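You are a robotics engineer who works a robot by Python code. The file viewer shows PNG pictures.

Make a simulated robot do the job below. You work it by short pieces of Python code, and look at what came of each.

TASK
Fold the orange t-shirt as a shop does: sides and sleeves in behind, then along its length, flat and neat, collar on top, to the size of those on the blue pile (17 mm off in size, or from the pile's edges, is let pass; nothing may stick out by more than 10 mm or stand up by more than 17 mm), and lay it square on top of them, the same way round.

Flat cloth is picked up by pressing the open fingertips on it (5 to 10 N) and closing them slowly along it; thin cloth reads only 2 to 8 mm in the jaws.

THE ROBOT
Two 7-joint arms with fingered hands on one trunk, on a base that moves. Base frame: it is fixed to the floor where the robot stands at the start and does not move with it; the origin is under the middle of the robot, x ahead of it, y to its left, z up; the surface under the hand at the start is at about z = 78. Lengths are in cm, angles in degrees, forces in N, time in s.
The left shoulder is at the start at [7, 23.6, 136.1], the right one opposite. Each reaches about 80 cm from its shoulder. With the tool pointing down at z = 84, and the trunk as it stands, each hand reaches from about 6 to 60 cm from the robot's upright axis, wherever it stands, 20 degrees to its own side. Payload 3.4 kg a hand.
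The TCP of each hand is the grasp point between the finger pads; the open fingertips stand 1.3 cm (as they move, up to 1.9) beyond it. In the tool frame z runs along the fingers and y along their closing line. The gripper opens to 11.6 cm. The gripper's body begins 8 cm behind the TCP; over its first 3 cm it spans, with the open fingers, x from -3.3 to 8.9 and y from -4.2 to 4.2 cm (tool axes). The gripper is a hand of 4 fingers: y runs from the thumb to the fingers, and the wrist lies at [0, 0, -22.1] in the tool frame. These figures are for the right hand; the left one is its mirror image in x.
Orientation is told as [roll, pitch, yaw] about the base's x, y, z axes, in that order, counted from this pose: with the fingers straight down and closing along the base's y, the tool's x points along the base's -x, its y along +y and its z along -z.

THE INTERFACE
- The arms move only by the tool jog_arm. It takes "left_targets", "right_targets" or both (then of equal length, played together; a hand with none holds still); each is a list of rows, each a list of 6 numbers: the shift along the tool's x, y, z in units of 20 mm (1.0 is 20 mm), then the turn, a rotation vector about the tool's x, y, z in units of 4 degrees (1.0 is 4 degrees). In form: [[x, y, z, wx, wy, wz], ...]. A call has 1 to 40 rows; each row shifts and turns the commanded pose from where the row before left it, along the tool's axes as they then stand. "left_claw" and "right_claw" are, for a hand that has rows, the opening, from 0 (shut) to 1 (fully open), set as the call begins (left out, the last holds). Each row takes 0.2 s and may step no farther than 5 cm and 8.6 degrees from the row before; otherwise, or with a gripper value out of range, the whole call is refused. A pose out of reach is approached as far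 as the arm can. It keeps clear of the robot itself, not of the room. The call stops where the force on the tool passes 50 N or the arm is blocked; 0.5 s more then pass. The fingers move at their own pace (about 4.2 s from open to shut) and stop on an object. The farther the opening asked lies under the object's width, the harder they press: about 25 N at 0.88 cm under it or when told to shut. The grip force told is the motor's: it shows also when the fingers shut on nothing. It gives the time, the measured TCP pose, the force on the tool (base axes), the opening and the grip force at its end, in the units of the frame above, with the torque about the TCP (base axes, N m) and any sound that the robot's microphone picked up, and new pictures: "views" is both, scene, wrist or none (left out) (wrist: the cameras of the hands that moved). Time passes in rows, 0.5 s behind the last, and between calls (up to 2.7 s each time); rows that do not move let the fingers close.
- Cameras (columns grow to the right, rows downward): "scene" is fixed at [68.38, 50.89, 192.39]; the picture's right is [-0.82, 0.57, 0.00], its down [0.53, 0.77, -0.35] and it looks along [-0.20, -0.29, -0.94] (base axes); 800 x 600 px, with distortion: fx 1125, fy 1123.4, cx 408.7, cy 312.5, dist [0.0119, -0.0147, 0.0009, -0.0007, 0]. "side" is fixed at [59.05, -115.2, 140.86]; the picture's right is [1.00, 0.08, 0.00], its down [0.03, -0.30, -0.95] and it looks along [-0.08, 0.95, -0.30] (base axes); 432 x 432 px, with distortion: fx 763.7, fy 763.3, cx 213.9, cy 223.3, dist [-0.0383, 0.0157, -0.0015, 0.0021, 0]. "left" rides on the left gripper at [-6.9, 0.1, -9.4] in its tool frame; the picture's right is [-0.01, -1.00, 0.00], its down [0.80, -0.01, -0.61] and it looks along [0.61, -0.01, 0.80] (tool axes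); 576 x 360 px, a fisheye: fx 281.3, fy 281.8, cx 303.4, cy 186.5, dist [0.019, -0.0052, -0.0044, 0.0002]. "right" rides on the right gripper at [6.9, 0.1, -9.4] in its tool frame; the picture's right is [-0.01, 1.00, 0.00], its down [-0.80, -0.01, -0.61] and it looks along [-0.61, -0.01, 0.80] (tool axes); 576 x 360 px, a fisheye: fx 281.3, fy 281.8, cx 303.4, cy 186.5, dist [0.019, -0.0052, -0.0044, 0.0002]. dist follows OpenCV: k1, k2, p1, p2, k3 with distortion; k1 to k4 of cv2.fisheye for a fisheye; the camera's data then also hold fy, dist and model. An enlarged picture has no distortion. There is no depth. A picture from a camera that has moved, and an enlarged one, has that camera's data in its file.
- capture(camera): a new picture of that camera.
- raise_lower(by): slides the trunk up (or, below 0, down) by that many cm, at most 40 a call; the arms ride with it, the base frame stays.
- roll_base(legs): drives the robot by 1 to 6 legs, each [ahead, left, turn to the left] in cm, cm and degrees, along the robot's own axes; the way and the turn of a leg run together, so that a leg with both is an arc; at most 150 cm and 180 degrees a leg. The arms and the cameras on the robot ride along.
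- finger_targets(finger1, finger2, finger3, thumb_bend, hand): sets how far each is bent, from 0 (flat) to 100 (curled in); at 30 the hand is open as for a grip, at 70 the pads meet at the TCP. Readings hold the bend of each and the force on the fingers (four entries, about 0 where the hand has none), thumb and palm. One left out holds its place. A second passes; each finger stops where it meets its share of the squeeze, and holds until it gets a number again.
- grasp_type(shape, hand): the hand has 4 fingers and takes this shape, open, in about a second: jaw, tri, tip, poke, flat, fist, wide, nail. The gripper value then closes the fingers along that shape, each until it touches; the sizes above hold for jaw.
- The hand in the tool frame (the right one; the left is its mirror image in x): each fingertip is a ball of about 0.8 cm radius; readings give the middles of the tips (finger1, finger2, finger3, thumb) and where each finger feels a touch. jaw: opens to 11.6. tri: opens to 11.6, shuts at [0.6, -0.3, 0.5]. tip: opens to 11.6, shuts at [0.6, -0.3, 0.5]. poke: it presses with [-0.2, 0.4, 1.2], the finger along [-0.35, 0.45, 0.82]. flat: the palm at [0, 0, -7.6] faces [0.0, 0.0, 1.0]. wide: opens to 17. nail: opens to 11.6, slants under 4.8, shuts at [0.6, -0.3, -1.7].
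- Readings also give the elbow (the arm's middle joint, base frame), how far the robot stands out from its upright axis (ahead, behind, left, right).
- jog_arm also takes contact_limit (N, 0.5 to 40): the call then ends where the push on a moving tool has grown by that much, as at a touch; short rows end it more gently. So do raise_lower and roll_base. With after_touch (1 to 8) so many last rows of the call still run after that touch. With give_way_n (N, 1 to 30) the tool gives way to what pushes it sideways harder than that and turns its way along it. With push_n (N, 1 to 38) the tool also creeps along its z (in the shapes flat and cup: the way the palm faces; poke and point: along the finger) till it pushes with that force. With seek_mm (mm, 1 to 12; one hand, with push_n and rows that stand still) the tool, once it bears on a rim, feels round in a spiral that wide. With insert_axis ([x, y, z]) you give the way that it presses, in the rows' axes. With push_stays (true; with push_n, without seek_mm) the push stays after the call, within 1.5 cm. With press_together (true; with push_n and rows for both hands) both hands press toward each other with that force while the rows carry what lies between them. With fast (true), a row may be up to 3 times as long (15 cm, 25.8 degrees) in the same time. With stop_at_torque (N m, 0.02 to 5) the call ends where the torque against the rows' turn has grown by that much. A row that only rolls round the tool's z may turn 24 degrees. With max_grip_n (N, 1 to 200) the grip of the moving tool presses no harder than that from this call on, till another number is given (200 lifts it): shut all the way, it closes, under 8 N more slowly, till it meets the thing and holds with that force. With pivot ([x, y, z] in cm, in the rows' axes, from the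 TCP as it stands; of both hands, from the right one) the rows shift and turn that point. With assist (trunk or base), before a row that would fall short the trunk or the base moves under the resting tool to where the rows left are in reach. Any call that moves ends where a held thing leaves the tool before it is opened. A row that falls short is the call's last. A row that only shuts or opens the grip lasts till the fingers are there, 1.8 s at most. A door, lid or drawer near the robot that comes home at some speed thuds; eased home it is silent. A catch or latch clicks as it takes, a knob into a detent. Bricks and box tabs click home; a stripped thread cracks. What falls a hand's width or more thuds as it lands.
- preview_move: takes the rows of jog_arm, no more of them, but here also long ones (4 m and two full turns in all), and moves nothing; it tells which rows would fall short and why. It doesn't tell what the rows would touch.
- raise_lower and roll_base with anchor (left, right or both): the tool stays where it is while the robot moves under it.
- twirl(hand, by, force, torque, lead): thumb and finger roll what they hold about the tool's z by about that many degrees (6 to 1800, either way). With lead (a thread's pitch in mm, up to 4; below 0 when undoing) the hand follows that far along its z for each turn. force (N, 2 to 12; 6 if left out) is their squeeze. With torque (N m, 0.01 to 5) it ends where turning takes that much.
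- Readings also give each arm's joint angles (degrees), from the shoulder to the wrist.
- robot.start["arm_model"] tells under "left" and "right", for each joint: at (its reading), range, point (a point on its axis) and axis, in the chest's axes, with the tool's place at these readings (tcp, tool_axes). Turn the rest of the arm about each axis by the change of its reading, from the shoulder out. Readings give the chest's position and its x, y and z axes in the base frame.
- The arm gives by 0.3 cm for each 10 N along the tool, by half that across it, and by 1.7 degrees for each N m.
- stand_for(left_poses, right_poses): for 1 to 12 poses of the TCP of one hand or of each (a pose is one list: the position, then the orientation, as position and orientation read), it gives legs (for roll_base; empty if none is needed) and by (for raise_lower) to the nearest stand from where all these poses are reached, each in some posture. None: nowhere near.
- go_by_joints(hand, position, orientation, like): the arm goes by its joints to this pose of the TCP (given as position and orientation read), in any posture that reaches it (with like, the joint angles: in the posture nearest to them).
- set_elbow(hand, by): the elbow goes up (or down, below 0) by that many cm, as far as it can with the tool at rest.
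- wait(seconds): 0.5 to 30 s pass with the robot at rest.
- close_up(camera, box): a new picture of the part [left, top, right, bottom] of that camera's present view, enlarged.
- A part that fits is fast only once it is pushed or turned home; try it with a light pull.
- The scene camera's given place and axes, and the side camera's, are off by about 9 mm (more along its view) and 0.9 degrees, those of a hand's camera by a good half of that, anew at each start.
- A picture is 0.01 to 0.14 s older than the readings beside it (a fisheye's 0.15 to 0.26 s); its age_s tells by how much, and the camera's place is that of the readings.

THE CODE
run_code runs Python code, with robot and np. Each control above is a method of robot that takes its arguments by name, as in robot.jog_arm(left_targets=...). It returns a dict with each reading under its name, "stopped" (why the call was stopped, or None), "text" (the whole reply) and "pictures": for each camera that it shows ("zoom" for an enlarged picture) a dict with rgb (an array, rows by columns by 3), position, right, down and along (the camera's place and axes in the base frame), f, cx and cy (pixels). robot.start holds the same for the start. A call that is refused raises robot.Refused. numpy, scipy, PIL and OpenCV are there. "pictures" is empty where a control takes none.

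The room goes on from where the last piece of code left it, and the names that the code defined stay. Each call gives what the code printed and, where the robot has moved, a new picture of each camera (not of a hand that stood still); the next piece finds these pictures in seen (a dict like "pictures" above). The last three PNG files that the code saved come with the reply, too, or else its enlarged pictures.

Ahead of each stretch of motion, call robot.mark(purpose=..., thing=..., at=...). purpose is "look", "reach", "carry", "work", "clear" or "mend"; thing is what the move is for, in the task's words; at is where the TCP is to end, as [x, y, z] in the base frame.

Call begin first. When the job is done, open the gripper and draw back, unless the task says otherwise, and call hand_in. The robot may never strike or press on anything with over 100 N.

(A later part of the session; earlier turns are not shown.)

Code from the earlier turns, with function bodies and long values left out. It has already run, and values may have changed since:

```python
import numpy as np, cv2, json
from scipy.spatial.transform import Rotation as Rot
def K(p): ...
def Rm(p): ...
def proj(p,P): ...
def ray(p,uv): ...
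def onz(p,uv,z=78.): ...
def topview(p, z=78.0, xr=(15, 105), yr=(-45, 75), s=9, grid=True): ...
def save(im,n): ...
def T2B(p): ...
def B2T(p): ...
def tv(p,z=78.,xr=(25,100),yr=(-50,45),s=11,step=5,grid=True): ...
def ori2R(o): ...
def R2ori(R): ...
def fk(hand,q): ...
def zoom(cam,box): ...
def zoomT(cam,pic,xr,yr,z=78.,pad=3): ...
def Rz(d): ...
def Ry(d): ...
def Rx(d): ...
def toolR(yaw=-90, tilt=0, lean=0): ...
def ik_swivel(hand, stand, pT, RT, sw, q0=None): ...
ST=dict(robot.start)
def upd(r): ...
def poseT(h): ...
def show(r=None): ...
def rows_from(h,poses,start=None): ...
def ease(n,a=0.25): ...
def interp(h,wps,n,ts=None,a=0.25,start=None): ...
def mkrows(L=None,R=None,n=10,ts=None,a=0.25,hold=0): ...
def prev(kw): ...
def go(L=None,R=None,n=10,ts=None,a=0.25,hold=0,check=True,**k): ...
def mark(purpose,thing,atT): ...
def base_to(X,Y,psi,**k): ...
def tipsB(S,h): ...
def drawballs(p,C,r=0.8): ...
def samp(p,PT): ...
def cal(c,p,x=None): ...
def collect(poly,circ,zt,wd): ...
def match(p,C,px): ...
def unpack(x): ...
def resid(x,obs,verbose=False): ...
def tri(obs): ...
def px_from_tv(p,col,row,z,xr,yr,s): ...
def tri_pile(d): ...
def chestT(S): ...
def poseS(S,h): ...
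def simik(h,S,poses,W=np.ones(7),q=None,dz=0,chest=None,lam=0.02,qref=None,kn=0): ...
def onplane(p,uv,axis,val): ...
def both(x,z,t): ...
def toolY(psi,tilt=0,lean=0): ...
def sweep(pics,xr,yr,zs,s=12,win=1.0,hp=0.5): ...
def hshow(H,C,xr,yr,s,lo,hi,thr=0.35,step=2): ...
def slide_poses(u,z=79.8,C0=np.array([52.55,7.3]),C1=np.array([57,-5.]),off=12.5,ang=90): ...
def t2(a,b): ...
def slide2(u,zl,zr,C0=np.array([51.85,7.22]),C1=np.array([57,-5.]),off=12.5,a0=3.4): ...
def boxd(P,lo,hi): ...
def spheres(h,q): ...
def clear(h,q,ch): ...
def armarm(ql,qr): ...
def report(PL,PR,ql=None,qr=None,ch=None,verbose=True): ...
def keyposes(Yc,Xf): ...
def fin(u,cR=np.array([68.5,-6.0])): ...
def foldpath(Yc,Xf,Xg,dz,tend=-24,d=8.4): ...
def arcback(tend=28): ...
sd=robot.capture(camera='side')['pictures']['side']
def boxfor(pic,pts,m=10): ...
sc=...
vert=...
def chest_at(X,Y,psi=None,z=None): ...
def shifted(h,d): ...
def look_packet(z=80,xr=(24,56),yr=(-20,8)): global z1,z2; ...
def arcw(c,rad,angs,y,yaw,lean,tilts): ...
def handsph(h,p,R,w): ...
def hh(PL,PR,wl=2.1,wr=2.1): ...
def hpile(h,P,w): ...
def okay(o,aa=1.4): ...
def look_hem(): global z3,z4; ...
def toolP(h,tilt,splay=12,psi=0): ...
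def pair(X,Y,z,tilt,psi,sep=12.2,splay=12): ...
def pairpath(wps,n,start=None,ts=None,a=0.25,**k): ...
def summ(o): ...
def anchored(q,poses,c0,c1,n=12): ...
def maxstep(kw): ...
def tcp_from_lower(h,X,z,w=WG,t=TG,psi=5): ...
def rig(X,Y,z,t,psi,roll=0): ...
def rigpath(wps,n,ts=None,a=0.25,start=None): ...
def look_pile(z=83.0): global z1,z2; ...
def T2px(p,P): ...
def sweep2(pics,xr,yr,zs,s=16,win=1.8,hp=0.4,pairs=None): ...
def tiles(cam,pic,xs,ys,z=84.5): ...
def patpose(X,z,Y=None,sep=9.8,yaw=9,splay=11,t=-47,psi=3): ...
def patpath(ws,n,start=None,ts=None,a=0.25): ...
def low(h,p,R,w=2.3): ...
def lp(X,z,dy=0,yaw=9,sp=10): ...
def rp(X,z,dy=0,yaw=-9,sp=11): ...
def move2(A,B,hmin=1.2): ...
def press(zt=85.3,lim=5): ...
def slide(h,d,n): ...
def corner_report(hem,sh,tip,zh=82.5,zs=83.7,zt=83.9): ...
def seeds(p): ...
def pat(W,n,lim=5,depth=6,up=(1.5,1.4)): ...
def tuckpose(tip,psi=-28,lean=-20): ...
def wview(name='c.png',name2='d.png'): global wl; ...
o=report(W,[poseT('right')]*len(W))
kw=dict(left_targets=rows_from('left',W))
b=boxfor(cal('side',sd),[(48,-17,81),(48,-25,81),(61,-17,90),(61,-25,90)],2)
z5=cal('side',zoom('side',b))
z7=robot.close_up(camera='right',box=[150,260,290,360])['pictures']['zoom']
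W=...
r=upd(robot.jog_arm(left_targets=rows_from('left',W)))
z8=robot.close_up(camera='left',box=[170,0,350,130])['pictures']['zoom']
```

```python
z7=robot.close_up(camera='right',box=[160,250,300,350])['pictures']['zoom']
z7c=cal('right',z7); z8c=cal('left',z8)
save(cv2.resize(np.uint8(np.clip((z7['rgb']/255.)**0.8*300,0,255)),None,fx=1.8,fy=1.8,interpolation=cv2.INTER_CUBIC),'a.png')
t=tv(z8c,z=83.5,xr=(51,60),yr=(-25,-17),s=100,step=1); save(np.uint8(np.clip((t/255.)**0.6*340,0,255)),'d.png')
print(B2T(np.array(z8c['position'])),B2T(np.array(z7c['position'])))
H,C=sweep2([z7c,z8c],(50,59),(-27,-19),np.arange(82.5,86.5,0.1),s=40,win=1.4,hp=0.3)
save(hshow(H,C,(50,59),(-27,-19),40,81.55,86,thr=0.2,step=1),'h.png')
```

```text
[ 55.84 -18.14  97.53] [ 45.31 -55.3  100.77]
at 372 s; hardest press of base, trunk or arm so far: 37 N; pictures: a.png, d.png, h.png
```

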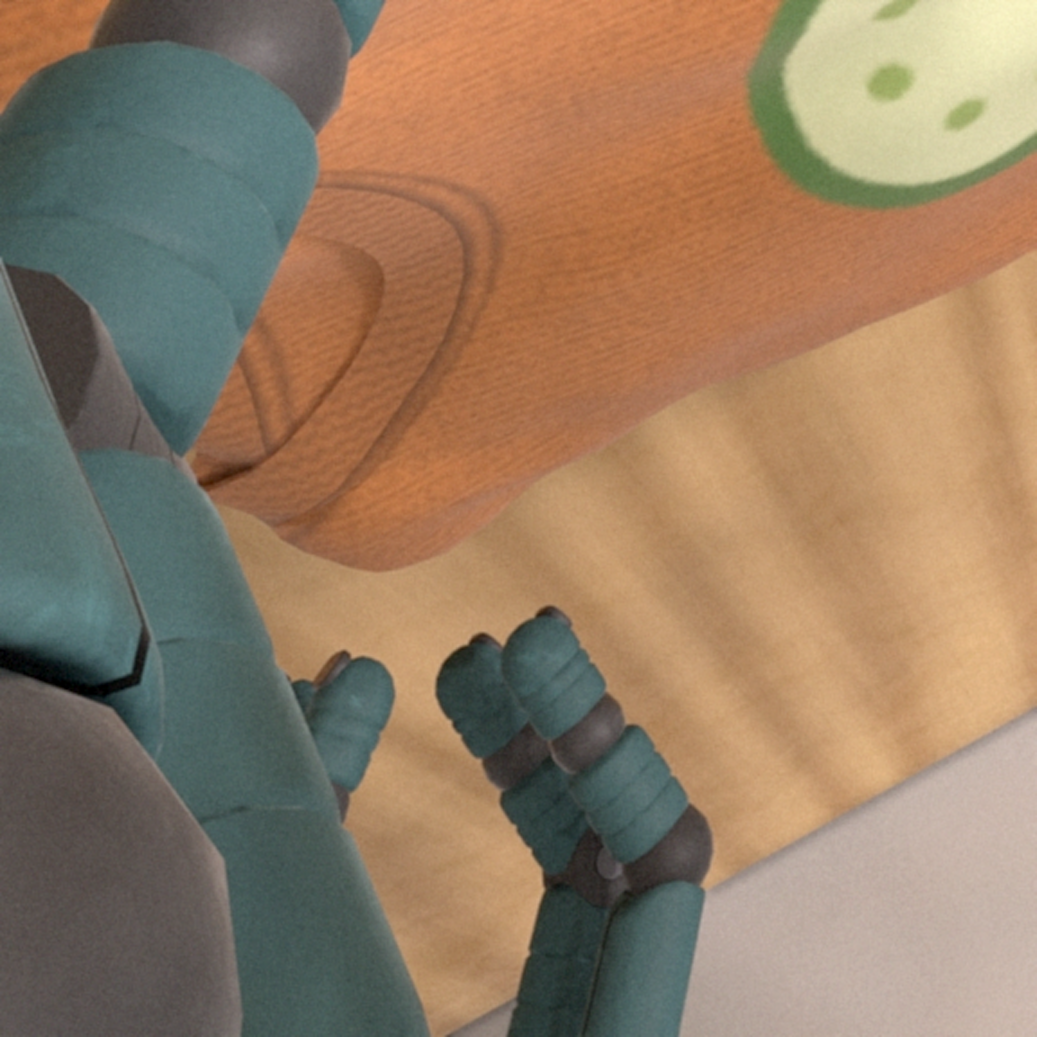

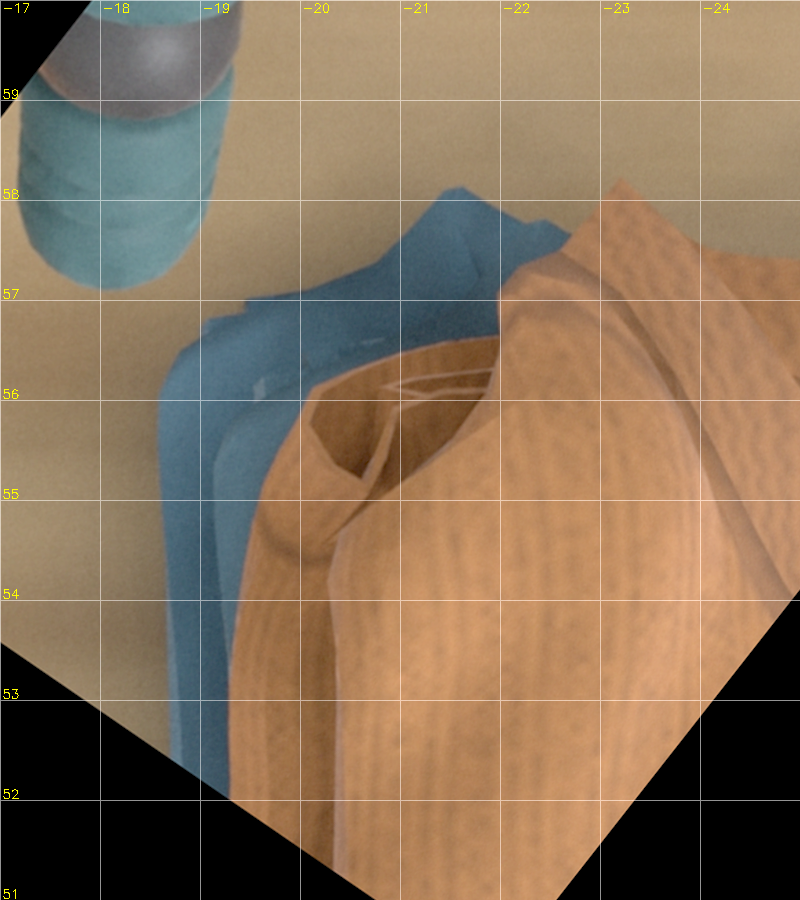

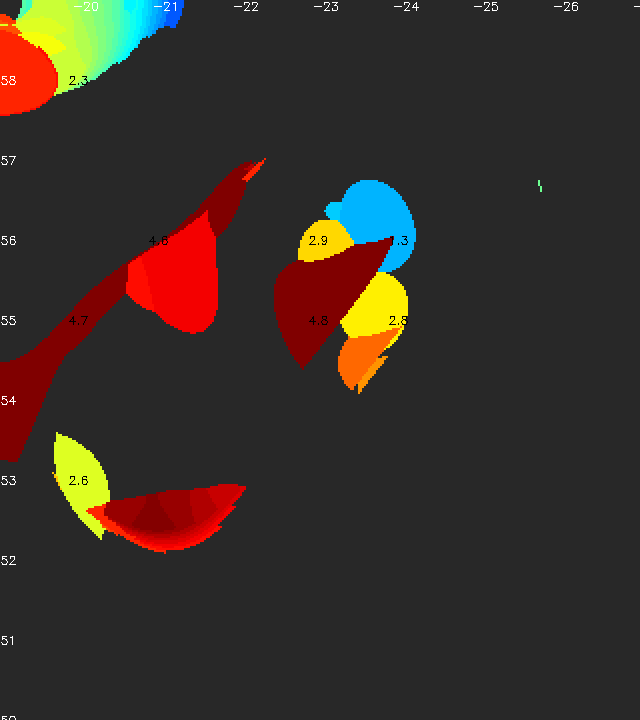

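```python
sil=np.array([(1030,252),(900,311),(800,353),(700,390),(620,436),(540,478),(490,520),(440,556),(385,572),(340,565),(290,543),(250,515)])/1.8
for Y in (-20.6,-21.3,-22.2):
    print(Y,np.round(onplane(z7c,sil,1,Y)[:,[0,2]],1).tolist())
# calibration check on the left fingertips
p,R=poseT('left')
for t in ST['left_fingertips']: print(np.round(p+R@np.array(t),2))
print(onplane(z7c,np.array([(362,688),(540,650)])/1.8,1,-18.2),onplane(z7c,np.array([(540,650)])/1.8,1,-15.7))
```

```text
-20.6 [[41.8, 84.7], [44.9, 84.6], [47.2, 84.5], [49.3, 84.3], [51.1, 84.4], [52.9, 84.5], [54.0, 84.9], [55.0, 85.1], [56.1, 84.9], [56.9, 84.3], [57.8, 83.4], [58.5, 82.5]]
-21.3 [[41.9, 85.0], [44.9, 85.0], [47.1, 84.8], [49.3, 84.6], [51.0, 84.8], [52.7, 84.8], [53.8, 85.2], [54.9, 85.4], [55.9, 85.2], [56.7, 84.7], [57.6, 83.8], [58.3, 82.9]]
-22.2 [[42.0, 85.4], [44.9, 85.4], [47.1, 85.3], [49.1, 85.0], [50.9, 85.2], [52.5, 85.3], [53.6, 85.6], [54.6, 85.8], [55.6, 85.6], [56.4, 85.1], [57.2, 84.2], [57.9, 83.3]]
[ 57.77 -18.27  85.76]
[ 60.07 -15.5   84.38]
[ 56.95 -12.98  84.41]
[ 54.74 -15.75  85.79]
[[ 57.68 -18.2   85.84]
 [ 54.16 -18.2   86.79]] [[ 54.75 -15.7   85.84]]
at 372 s; hardest press of base, trunk or arm so far: 37 N; pictures: none, as the robot has not moved
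```

```python
W=[tuckpose((57.0,-19.2,86.4),-32,-17),tuckpose((55.8,-20.5,86.9),-25,-14),tuckpose((54.7,-21.6,86.9),-18,-11),tuckpose((54.15,-22.15,86.4),-12,-8),
   tuckpose((54.1,-22.25,85.6),-9,-8),tuckpose((54.15,-22.2,84.9),-9,-8),tuckpose((54.25,-22.1,84.35),-9,-8),tuckpose((54.4,-21.9,84.0),-9,-8),tuckpose((54.6,-21.6,83.9),-9,-8),tuckpose((54.75,-21.3,83.9),-9,-8),tuckpose((54.75,-21.3,83.9),-9,-8),
   tuckpose((54.85,-21.15,84.7),-9,-8),tuckpose((55.1,-20.8,85.9),-9,-8),tuckpose((56.2,-19.3,87.0),-11,-11),tuckpose((57.2,-17.8,87.4),-13,-14)]
o=report(W,[poseT('right')]*len(W)); assert okay(o)
A,ra=handsph('left',*W[9],2.4); print([np.round(A[i],1) for i in range(0,20,5)])
kw=dict(left_targets=rows_from('left',W)); print(maxstep(kw))
mark('mend','orange t-shirt (smooth the left shoulder down)',W[9][0])
r=upd(robot.jog_arm(**kw,contact_limit=7,after_touch=4)); show(r)
def wview2(box=(150,0,400,150)):
    global z8c,z7c
    z8c=cal('left',robot.close_up(camera='left',box=list(box))['pictures']['zoom'])
    save(cv2.resize(np.uint8(np.clip((z8c['rgb']/255.)**0.6*340,0,255)),None,fx=1.6,fy=1.6,interpolation=cv2.INTER_CUBIC),'c.png')
    save(np.uint8(np.clip((tv(z8c,z=83.5,xr=(50,60),yr=(-25,-17),s=90,step=1)/255.)**0.6*340,0,255)),'d.png')
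    z7c=cal('right',robot.close_up(camera='right',box=[160,250,300,350])['pictures']['zoom'])
    save(cv2.resize(np.uint8(np.clip((z7c['rgb']/255.)**0.8*300,0,255)),None,fx=1.8,fy=1.8,interpolation=cv2.INTER_CUBIC),'a.png')
    print('cam',B2T(np.array(z8c['position'])))
wview2()
```

```text
left end [ 21.  33. -66. 104.  42. -71.  50.] elbow [ 42.93  16.08 115.4 ] err 0.0 lim j6 36 {'torso': 8.0, 'col': 16.1, 'wall': 18.9, 'table': 12.8, 'pile': 9.1}
right end [  44.   75.  -91.  120.   81.  -68. -134.] elbow [ 34.91 -69.46 130.57] err 0.0 lim j4 24 {'torso': 14.6, 'col': 20.7, 'wall': 85.3, 'table': 21.1, 'pile': 20.1}
arm-arm 17.7
[array([ 50.8, -20.7,  83.9]), array([ 54.7, -21.3,  83.9]), array([ 51.4, -17. ,  83.3]), array([ 55.3, -17.6,  83.3])]
[(2.2, 7.6)]
t 379.8 base T [ 24.14 -19.22] psi -3.6 chest z 137.62
left T [ 55.73 -15.41  87.4 ] ori [   0.2  -13.9 -102.9] F [-0.41  0.03 -0.8 ] w 2.32 gf 0.1 elbow [ 42.9   16.33 115.3 ] q [ 20.  33. -66. 104.  41. -72.  50.]
right T [ 43.01 -46.98  93.4 ] ori [25.2 -7.7 81.5] F [-0.41 -0.29  0.3 ] w 9.25 gf 0.0 elbow [ 34.79 -69.26 130.8 ] q [  44.   76.  -91.  121.   80.  -67. -134.]
cam [ 55.07 -19.7   99.05]
at 380 s; hardest press of base, trunk or arm so far: 37 N; pictures: scene, left, side, c.png, d.png, a.png
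```

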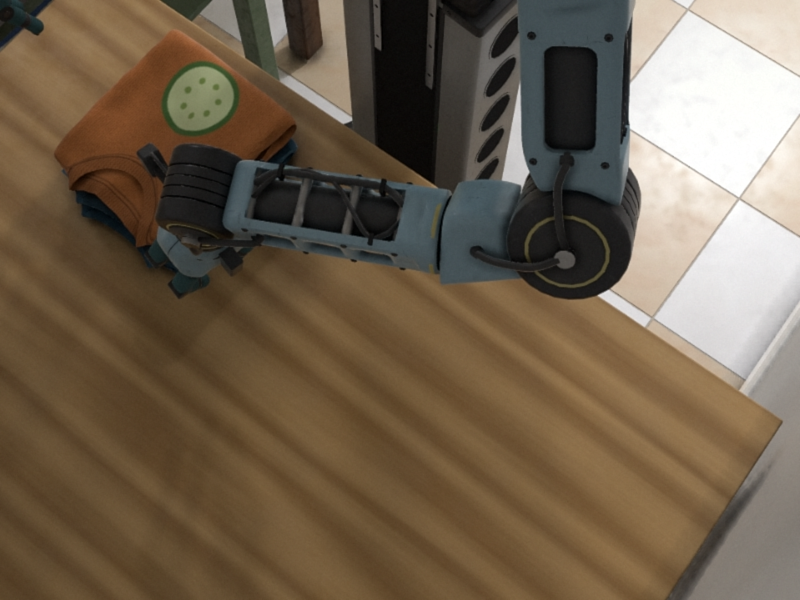

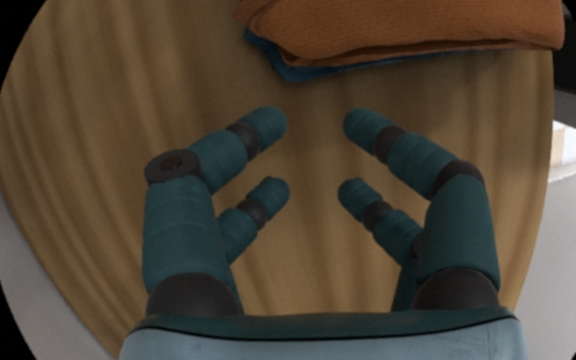

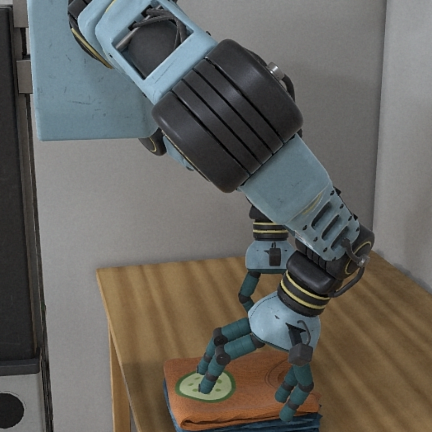

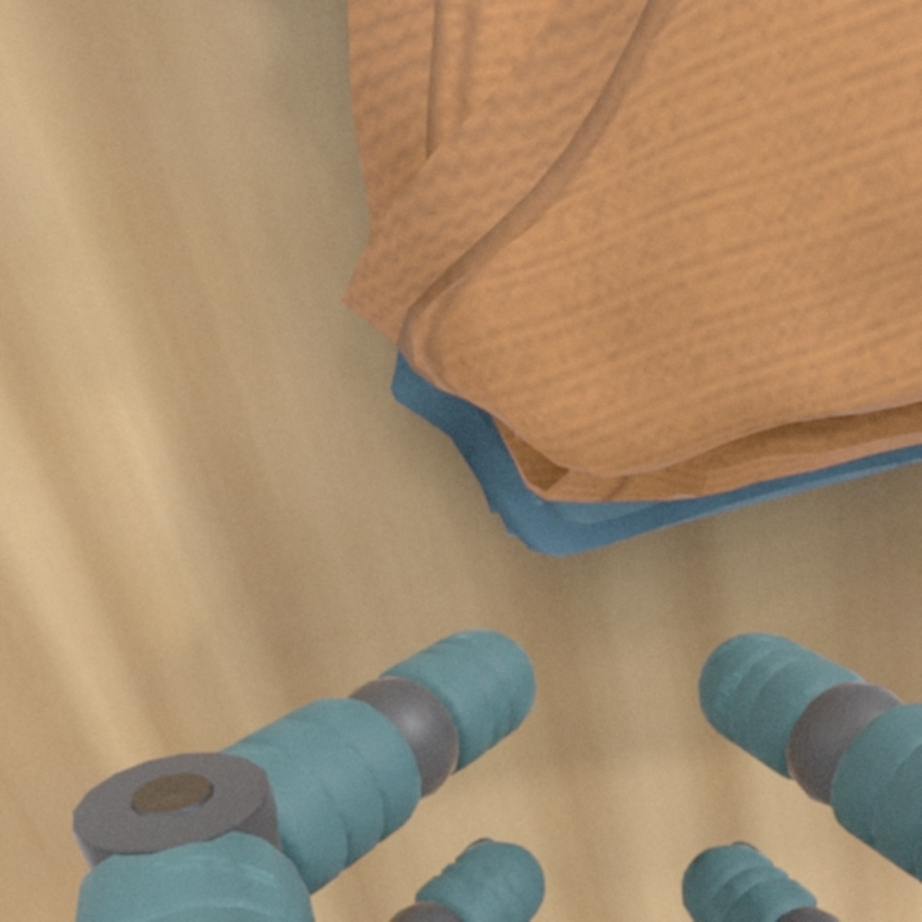

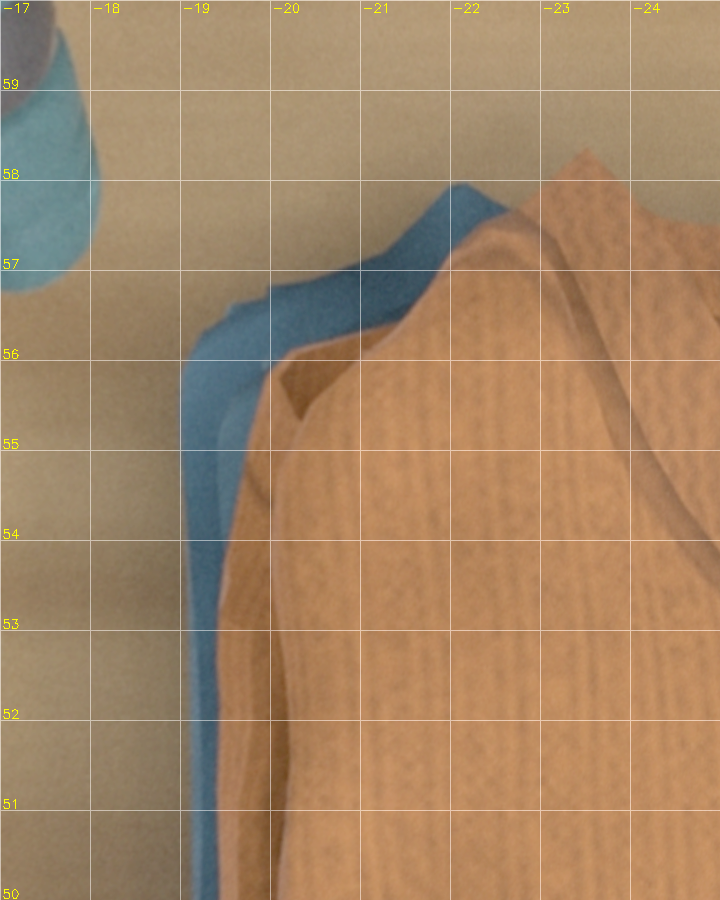

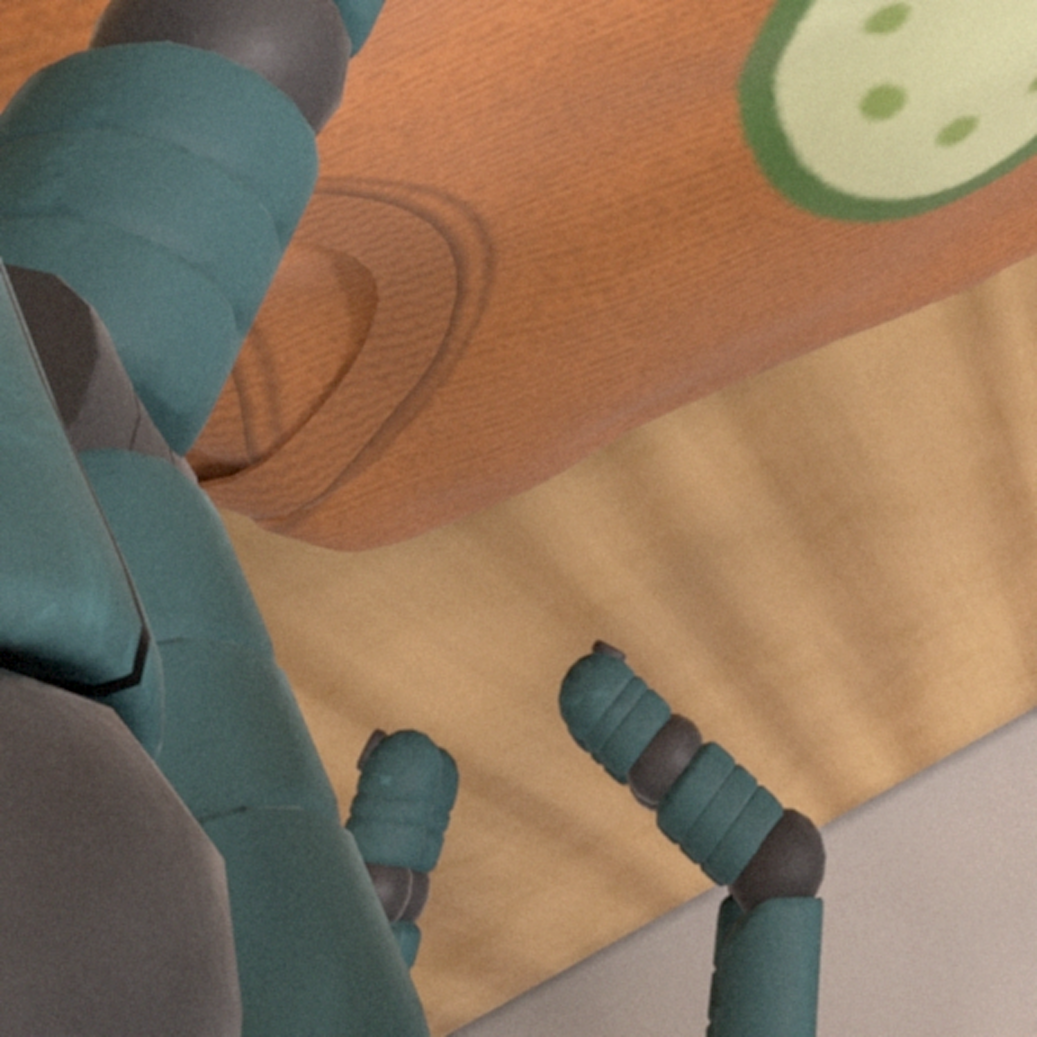

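```python
b=boxfor(cal('side',sd),[(34,-30,80),(34,-40,80),(46,-30,87),(46,-40,87)],2); z5=cal('side',zoom('side',b)); save(cv2.resize(np.uint8(np.clip((z5['rgb']/255.)**0.85*290,0,255)),None,fx=2,fy=2,interpolation=cv2.INTER_CUBIC),'b.png')
z9=cal('right',robot.close_up(camera='right',box=[130,130,350,330])['pictures']['zoom']); save(cv2.resize(np.uint8(np.clip((z9['rgb']/255.)**0.8*300,0,255)),None,fx=1.8,fy=1.8,interpolation=cv2.INTER_CUBIC),'c.png')
b=boxfor(cal('scene',sc),[(33,-16,78),(33,-40,84),(62,-16,78),(62,-40,84)],2); z1=cal('scene',zoom('scene',b))
xr=(34,60);yr=(-40,-17)
H,C=sweep2([z1,z9],xr,yr,np.arange(82.3,86.8,0.1),s=18,win=1.8)
save(hshow(H,C,xr,yr,18,81.55,86,thr=0.25,step=1.5),'h.png')
```

```text
at 380 s; hardest press of base, trunk or arm so far: 37 N; pictures: b.png, c.png, h.png
```

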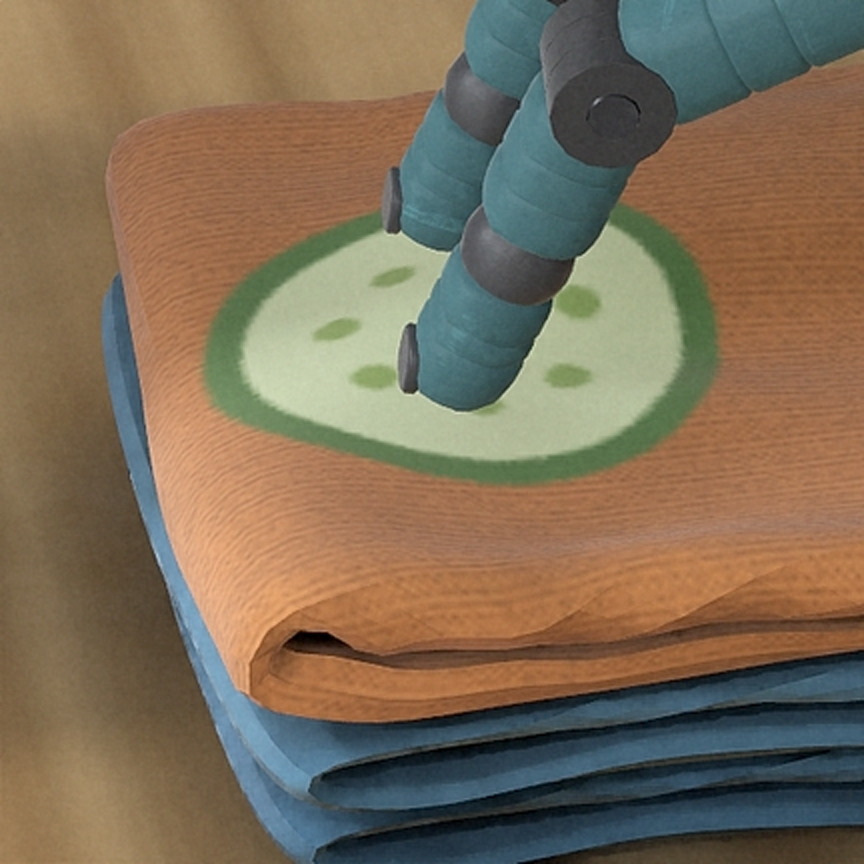

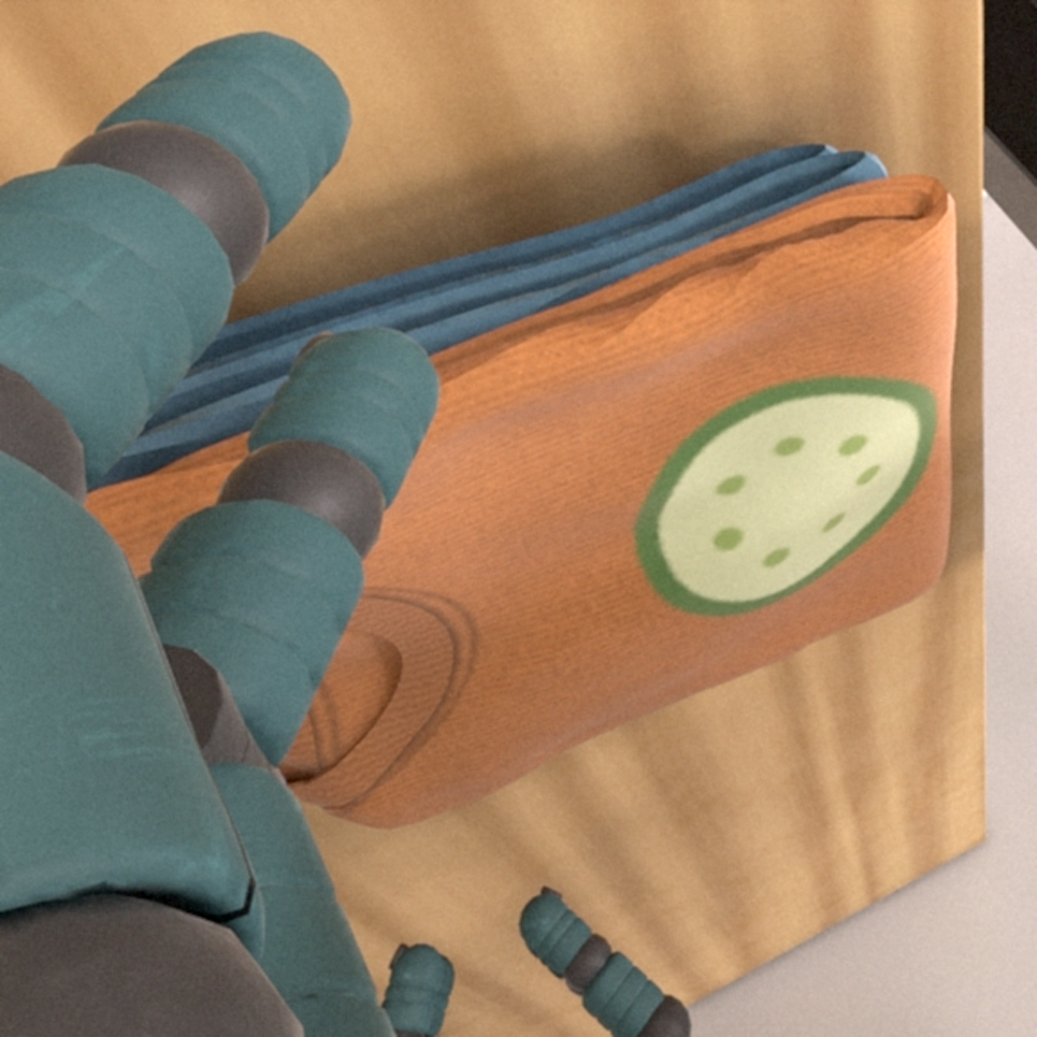

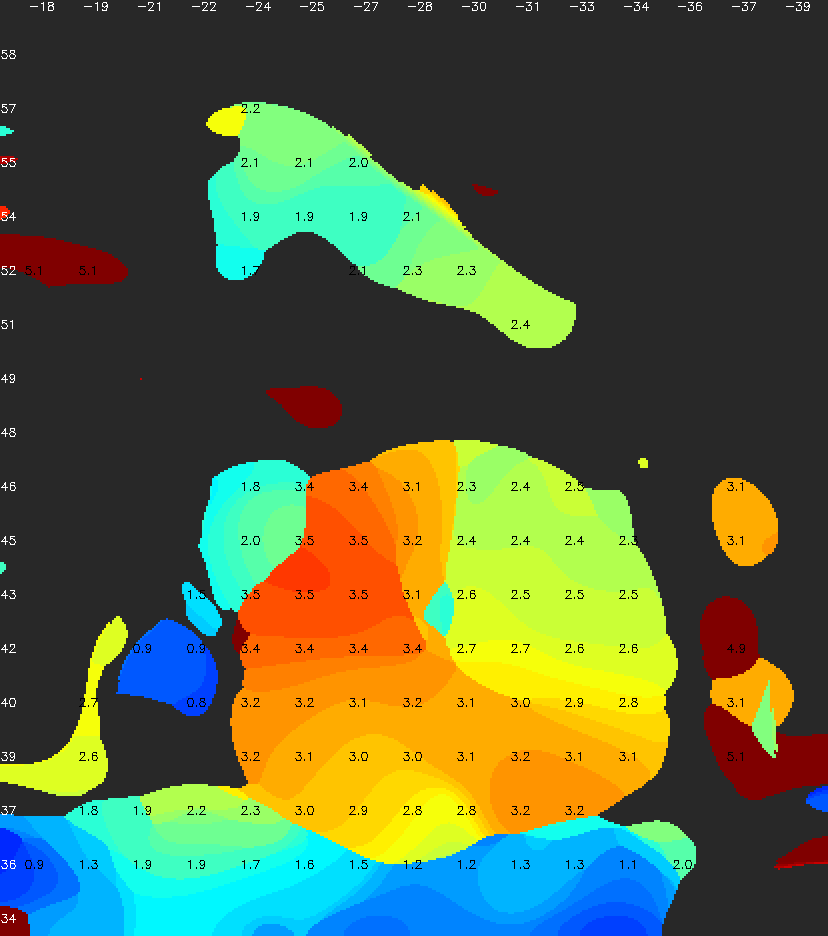

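```python
Wp=rp(36.7,87.9,dy=-0.9,sp=9)
pL,RL=poseT('left'); pR,RR=poseT('right')
Lclear=(np.array([47,-2,94.]),toolR(-92,-3,-5))
n=14
PL=interp('left',[(pL+np.array([-1,3,3.]),RL),Lclear],n,ts=[0.3,1])
mid=Rot.from_matrix([RR,Wp[1]]).mean(weights=[0.3,0.7]).as_matrix()
PR=interp('right',[(np.array([38.3,-38,91.5]),mid),Wp],n,ts=[0.68,1])
o=report(PL,PR); assert okay(o)
print([min(l[1] for l in low('right',p,R,w=max(2.3,9.25-0.55*(i+0)))) for i,(p,R) in enumerate(PR)])
kw=dict(left_targets=rows_from('left',PL),right_targets=rows_from('right',PR)); print(maxstep(kw))
assert prev(kw)
mark('work','orange t-shirt (pat it flat)',Wp[0]-np.array([0,0,2.4]))
r=upd(robot.jog_arm(**kw,left_claw=0.8,right_claw=0.2)); show(r)
assert not r['stopped'] and r['right_gripper_width']<2.8
r=upd(robot.jog_arm(right_targets=vert('right',[-0.5,-0.5,-0.4,-0.4,-0.35,-0.3,0,1.5,1.9]),contact_limit=5,after_touch=2)); show(r)
look_pile(84)
```

```text
left end [  8.  65. -61. 136.  39. -75.  68.] elbow [ 37.3   27.23 124.18] err 0.0 lim j4 8 {'torso': 9.2, 'col': 17.5, 'wall': 7.8, 'table': 16.0, 'pile': 13.4}
right end [  37.   45.  -95.   98.   92.  -74. -127.] elbow [ 41.19 -61.51 120.37] err 0.0 lim j4 24 {'torso': 11.7, 'col': 19.6, 'wall': 73.6, 'table': 12.8, 'pile': 9.1}
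arm-arm 20.9
[89.58, 89.61, 89.55, 89.38, 89.15, 88.88, 88.58, 88.26, 87.91, 87.28, 86.3, 85.55, 85.17, 85.11]
[(2.1, 1.9), (1.6, 2.4)]
preview: every row is in reach
t 384.0 base T [ 24.14 -19.22] psi -3.6 chest z 137.59
left T [46.96 -2.01 93.9 ] ori [ -2.9  -5.2 -92.1] F [ 0.13  0.06 -0.3 ] w 9.34 gf 0.0 elbow [ 37.19  27.39 123.8 ] q [  8.  64. -61. 136.  39. -76.  68.]
right T [ 36.6  -34.76  87.89] ori [49.4 -5.6 77.3] F [-0.12 -0.7  -0.5 ] w 2.38 gf 0.1 elbow [ 41.27 -61.46 120.6 ] q [  37.   46.  -96.   98.   92.  -73. -127.]
t 387.4 base T [ 24.14 -19.22] psi -3.6 chest z 137.6
left T [46.95 -2.01 93.9 ] ori [ -3.   -5.2 -92.1] F [ 0.   0.  -0.6] w 9.34 gf 0.0 elbow [ 37.19  27.39 123.8 ] q [  8.  64. -61. 136.  39. -76.  68.]
right T [ 36.62 -34.78  88.86] ori [49.4 -5.6 77.3] F [ 0.16 -0.47 -0.9 ] w 2.38 gf 0.0 elbow [ 41.35 -61.9  121.1 ] q [  38.   47.  -96.  101.   93.  -73. -125.]
at 387 s; hardest press of base, trunk or arm so far: 37 N; pictures: scene, right, left, side, a.png, b.png
```

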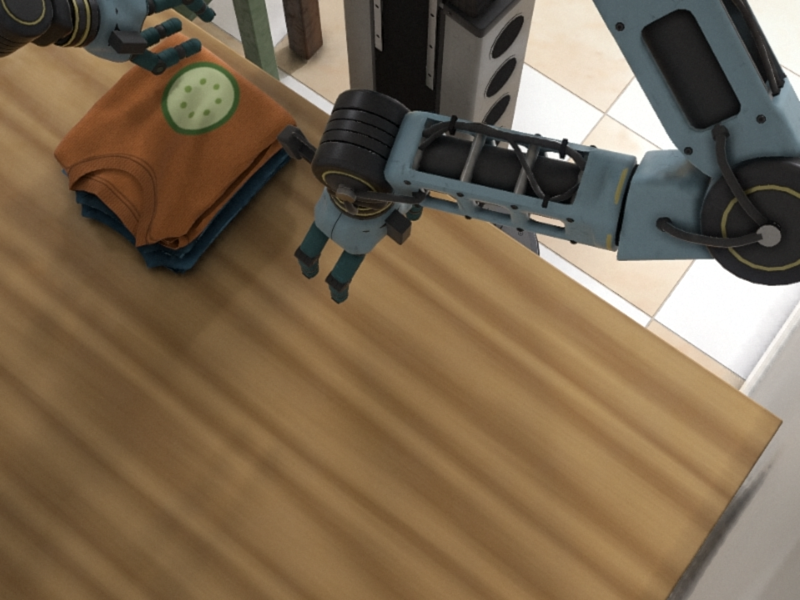

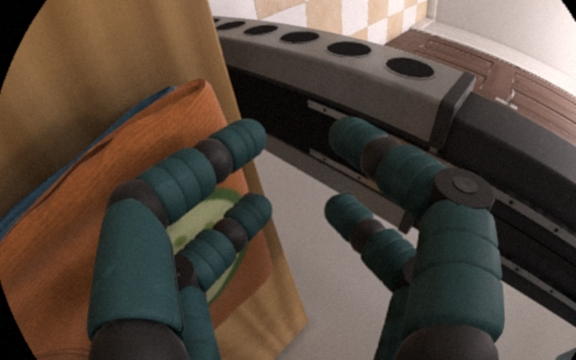

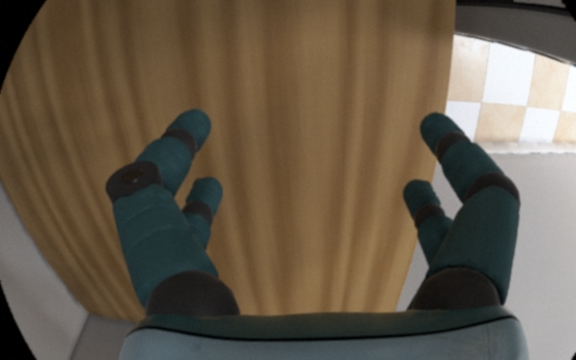

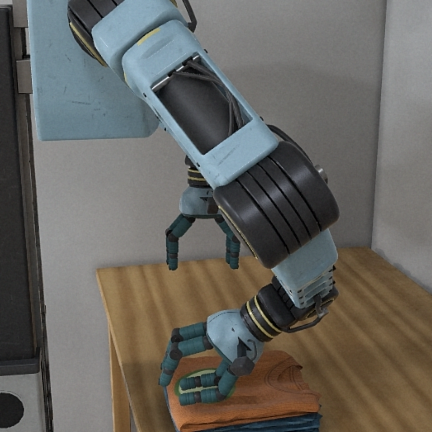

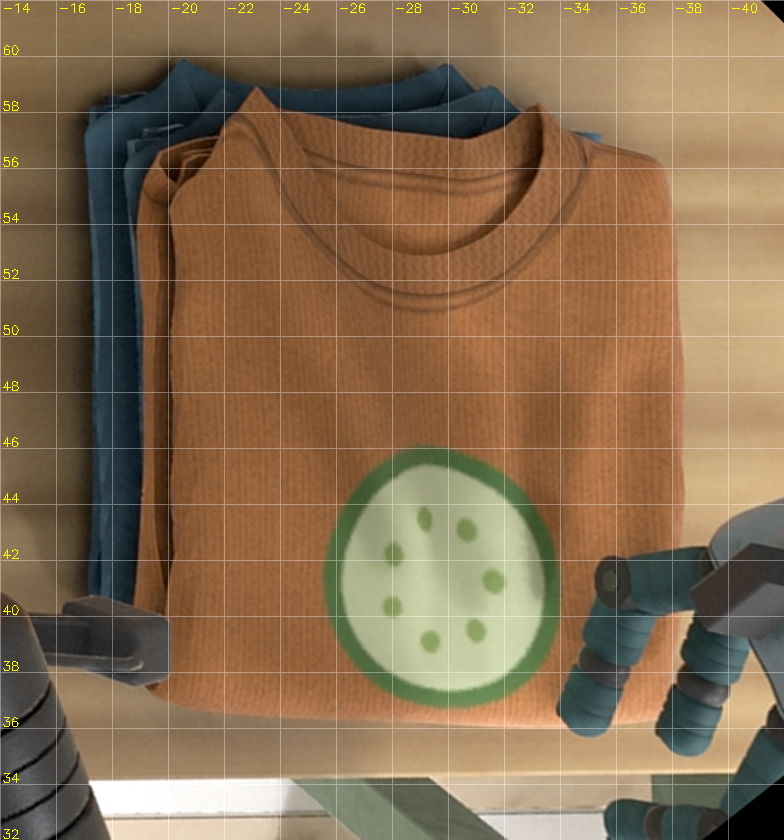

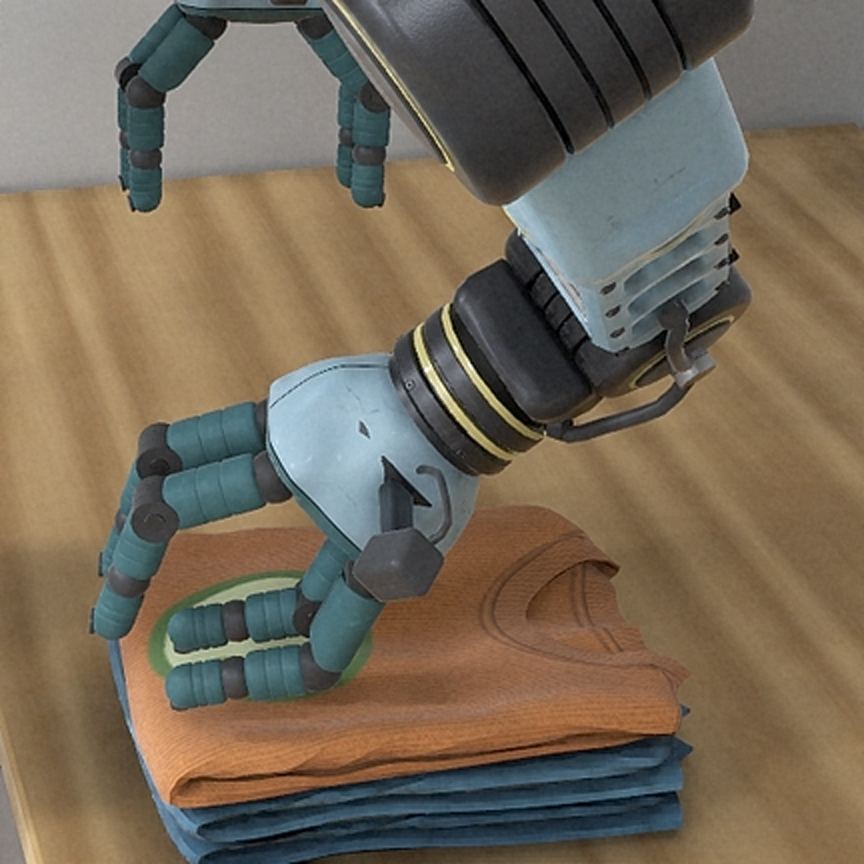

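```python
pR,RR=poseT('right')
Rc=(np.array([41,-40,97.]),Rz(-8)@toolP('right',-35,8,3))
n=10
PR=interp('right',[(pR+np.array([0.8,-1,4.]),RR),Rc],n,ts=[0.35,1])
o=report([poseT('left')]*n,PR); assert okay(o)
kw=dict(right_targets=rows_from('right',PR)); print(maxstep(kw)); assert prev(kw)
mark('clear','orange t-shirt',Rc[0]+np.array([-22,0,0]))
r=upd(robot.jog_arm(**kw,right_claw=0.8)); assert not r['stopped']
r=base_to(2.5,-19.6,-3.6); show()
look_pile(83.8)
```

```text
left end [  8.  64. -61. 136.  39. -76.  68.] elbow [ 37.16  27.24 123.9 ] err 0.0 lim j4 8 {'torso': 9.2, 'col': 19.2, 'wall': 7.8, 'table': 22.6, 'pile': 22.9}
right end [  48.   65.  -92.  123.   88.  -77. -121.] elbow [ 38.65 -67.46 128.1 ] err 0.0 lim j4 21 {'torso': 11.9, 'col': 19.8, 'wall': 73.7, 'table': 14.1, 'pile': 10.4}
arm-arm 22.8
[(1.6, 2.9)]
preview: every row is in reach
t 392.0 base T [  2.04 -19.37] psi -3.2 chest z 137.6
left T [25.02 -2.54 93.99] ori [ -2.9  -5.2 -92.1] F [-0.38  0.12 -0.7 ] w 9.34 gf 0.1 elbow [ 15.4   26.89 123.8 ] q [  8.  64. -61. 136.  39. -76.  68.]
right T [ 19.01 -40.55  97.01] ori [35.3 -6.6 80.3] F [-0.5  -0.58 -0.1 ] w 9.28 gf 0.0 elbow [ 16.62 -67.97 128.1 ] q [  46.   66.  -91.  124.   87.  -77. -122.]
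t 392.0 base T [  2.04 -19.37] psi -3.2 chest z 137.6
left T [25.02 -2.54 93.99] ori [ -2.9  -5.2 -92.1] F [-0.38  0.12 -0.7 ] w 9.34 gf 0.1 elbow [ 15.4   26.89 123.8 ] q [  8.  64. -61. 136.  39. -76.  68.]
right T [ 19.01 -40.55  97.01] ori [35.3 -6.6 80.3] F [-0.5  -0.58 -0.1 ] w 9.28 gf 0.0 elbow [ 16.62 -67.97 128.1 ] q [  46.   66.  -91.  124.   87.  -77. -122.]
at 392 s; hardest press of base, trunk or arm so far: 37 N; pictures: scene, right, left, side, a.png, b.png
```

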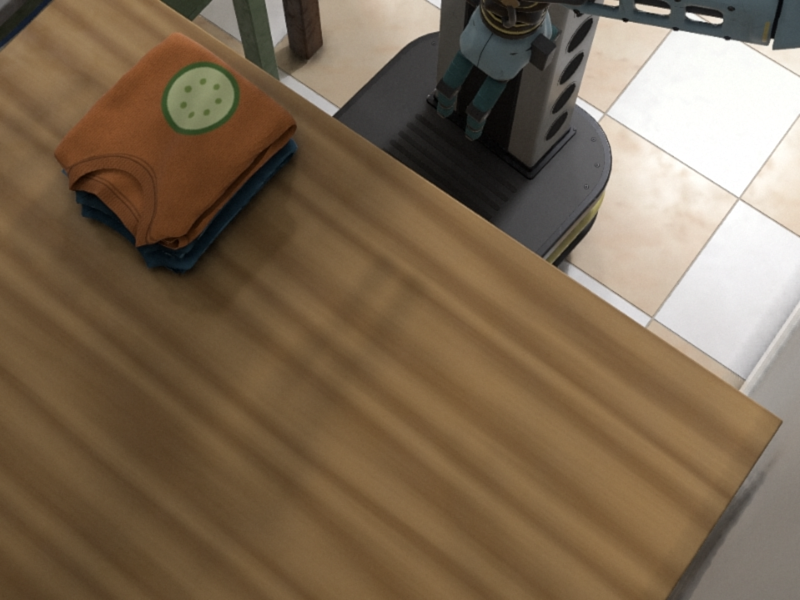

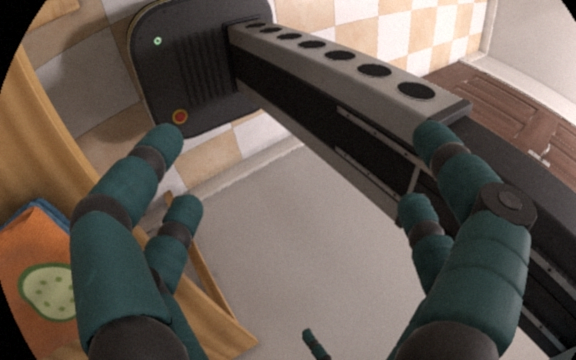

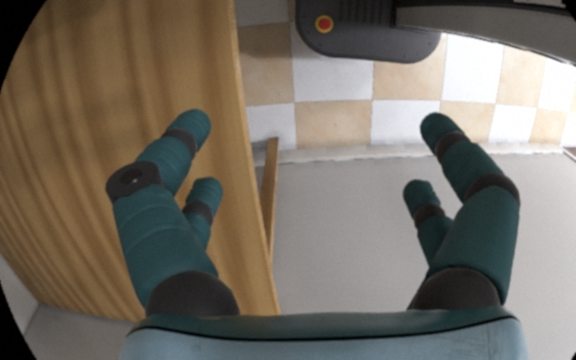

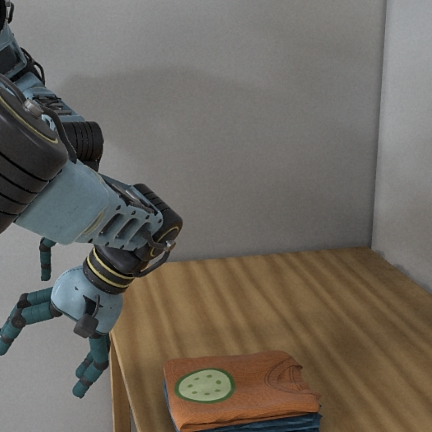

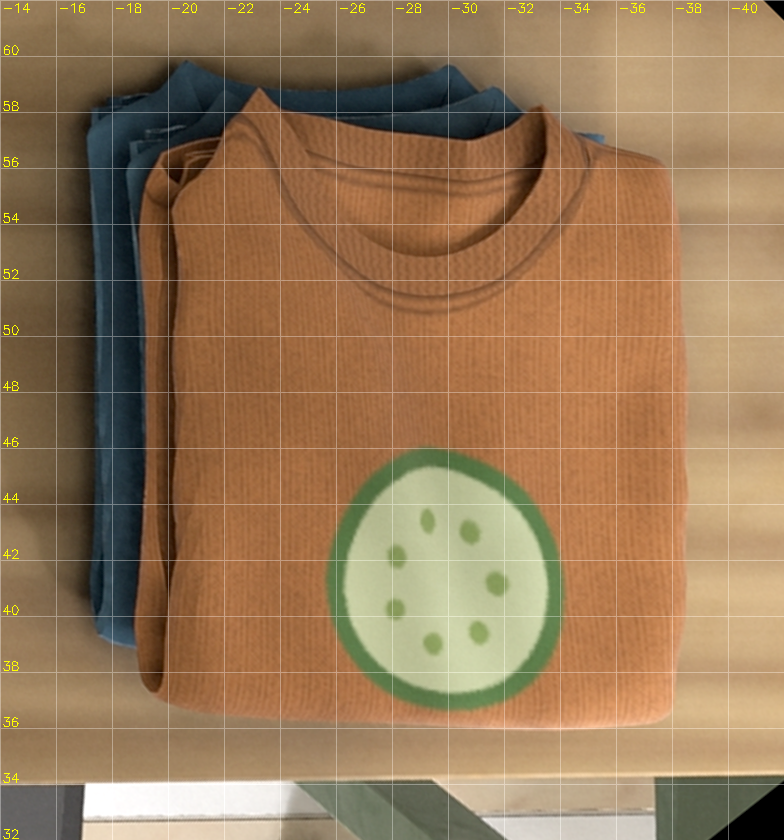

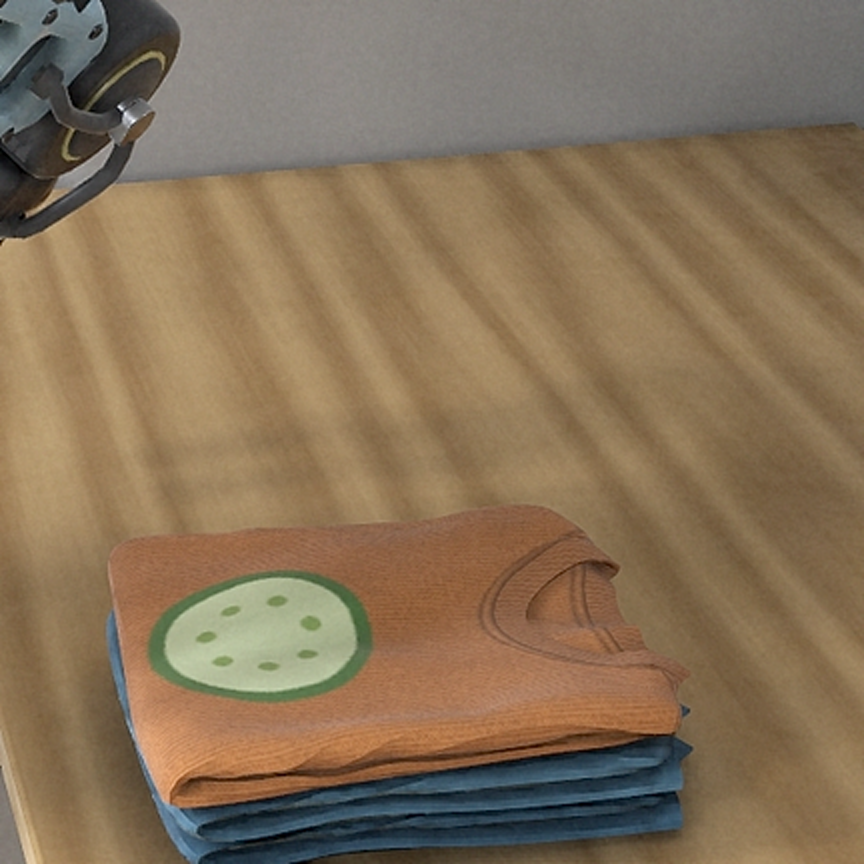

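```python
b=boxfor(cal('side',sd),[(35,-19,78),(35,-39,78),(60,-19,86),(60,-39,86)],2); z5=cal('side',zoom('side',b))
ims=[np.uint8(np.clip((tv(z5,z=z,xr=(34,60),yr=(-44,-30),s=28,step=1)/255.)**0.85*290,0,255)) for z in (83.0,)]
ims.append(np.uint8(np.clip((tv(z1,z=83.0,xr=(34,60),yr=(-44,-30),s=28,step=1)/255.)**0.85*290,0,255)))
save(np.hstack(ims),'e.png')
xr=(34,60);yr=(-40,-17)
H,C=sweep2([z1,z5],xr,yr,np.arange(82.3,86.8,0.1),s=18,win=1.8)
save(hshow(H,C,xr,yr,18,81.55,86,thr=0.3,step=1.5),'h.png')
z9=cal('right',robot.close_up(camera='right',box=[0,180,130,360])['pictures']['zoom']); save(cv2.resize(np.uint8(np.clip((z9['rgb']/255.)**0.8*300,0,255)),None,fx=1.6,fy=1.6,interpolation=cv2.INTER_CUBIC),'c.png')
print(B2T(np.array(z9['position'])),B2T(np.array(z5['position'])))
```

```text
[ 22.56 -48.93 103.78] [  21.52 -126.94  140.48]
at 392 s; hardest press of base, trunk or arm so far: 37 N; pictures: e.png, h.png, c.png
```

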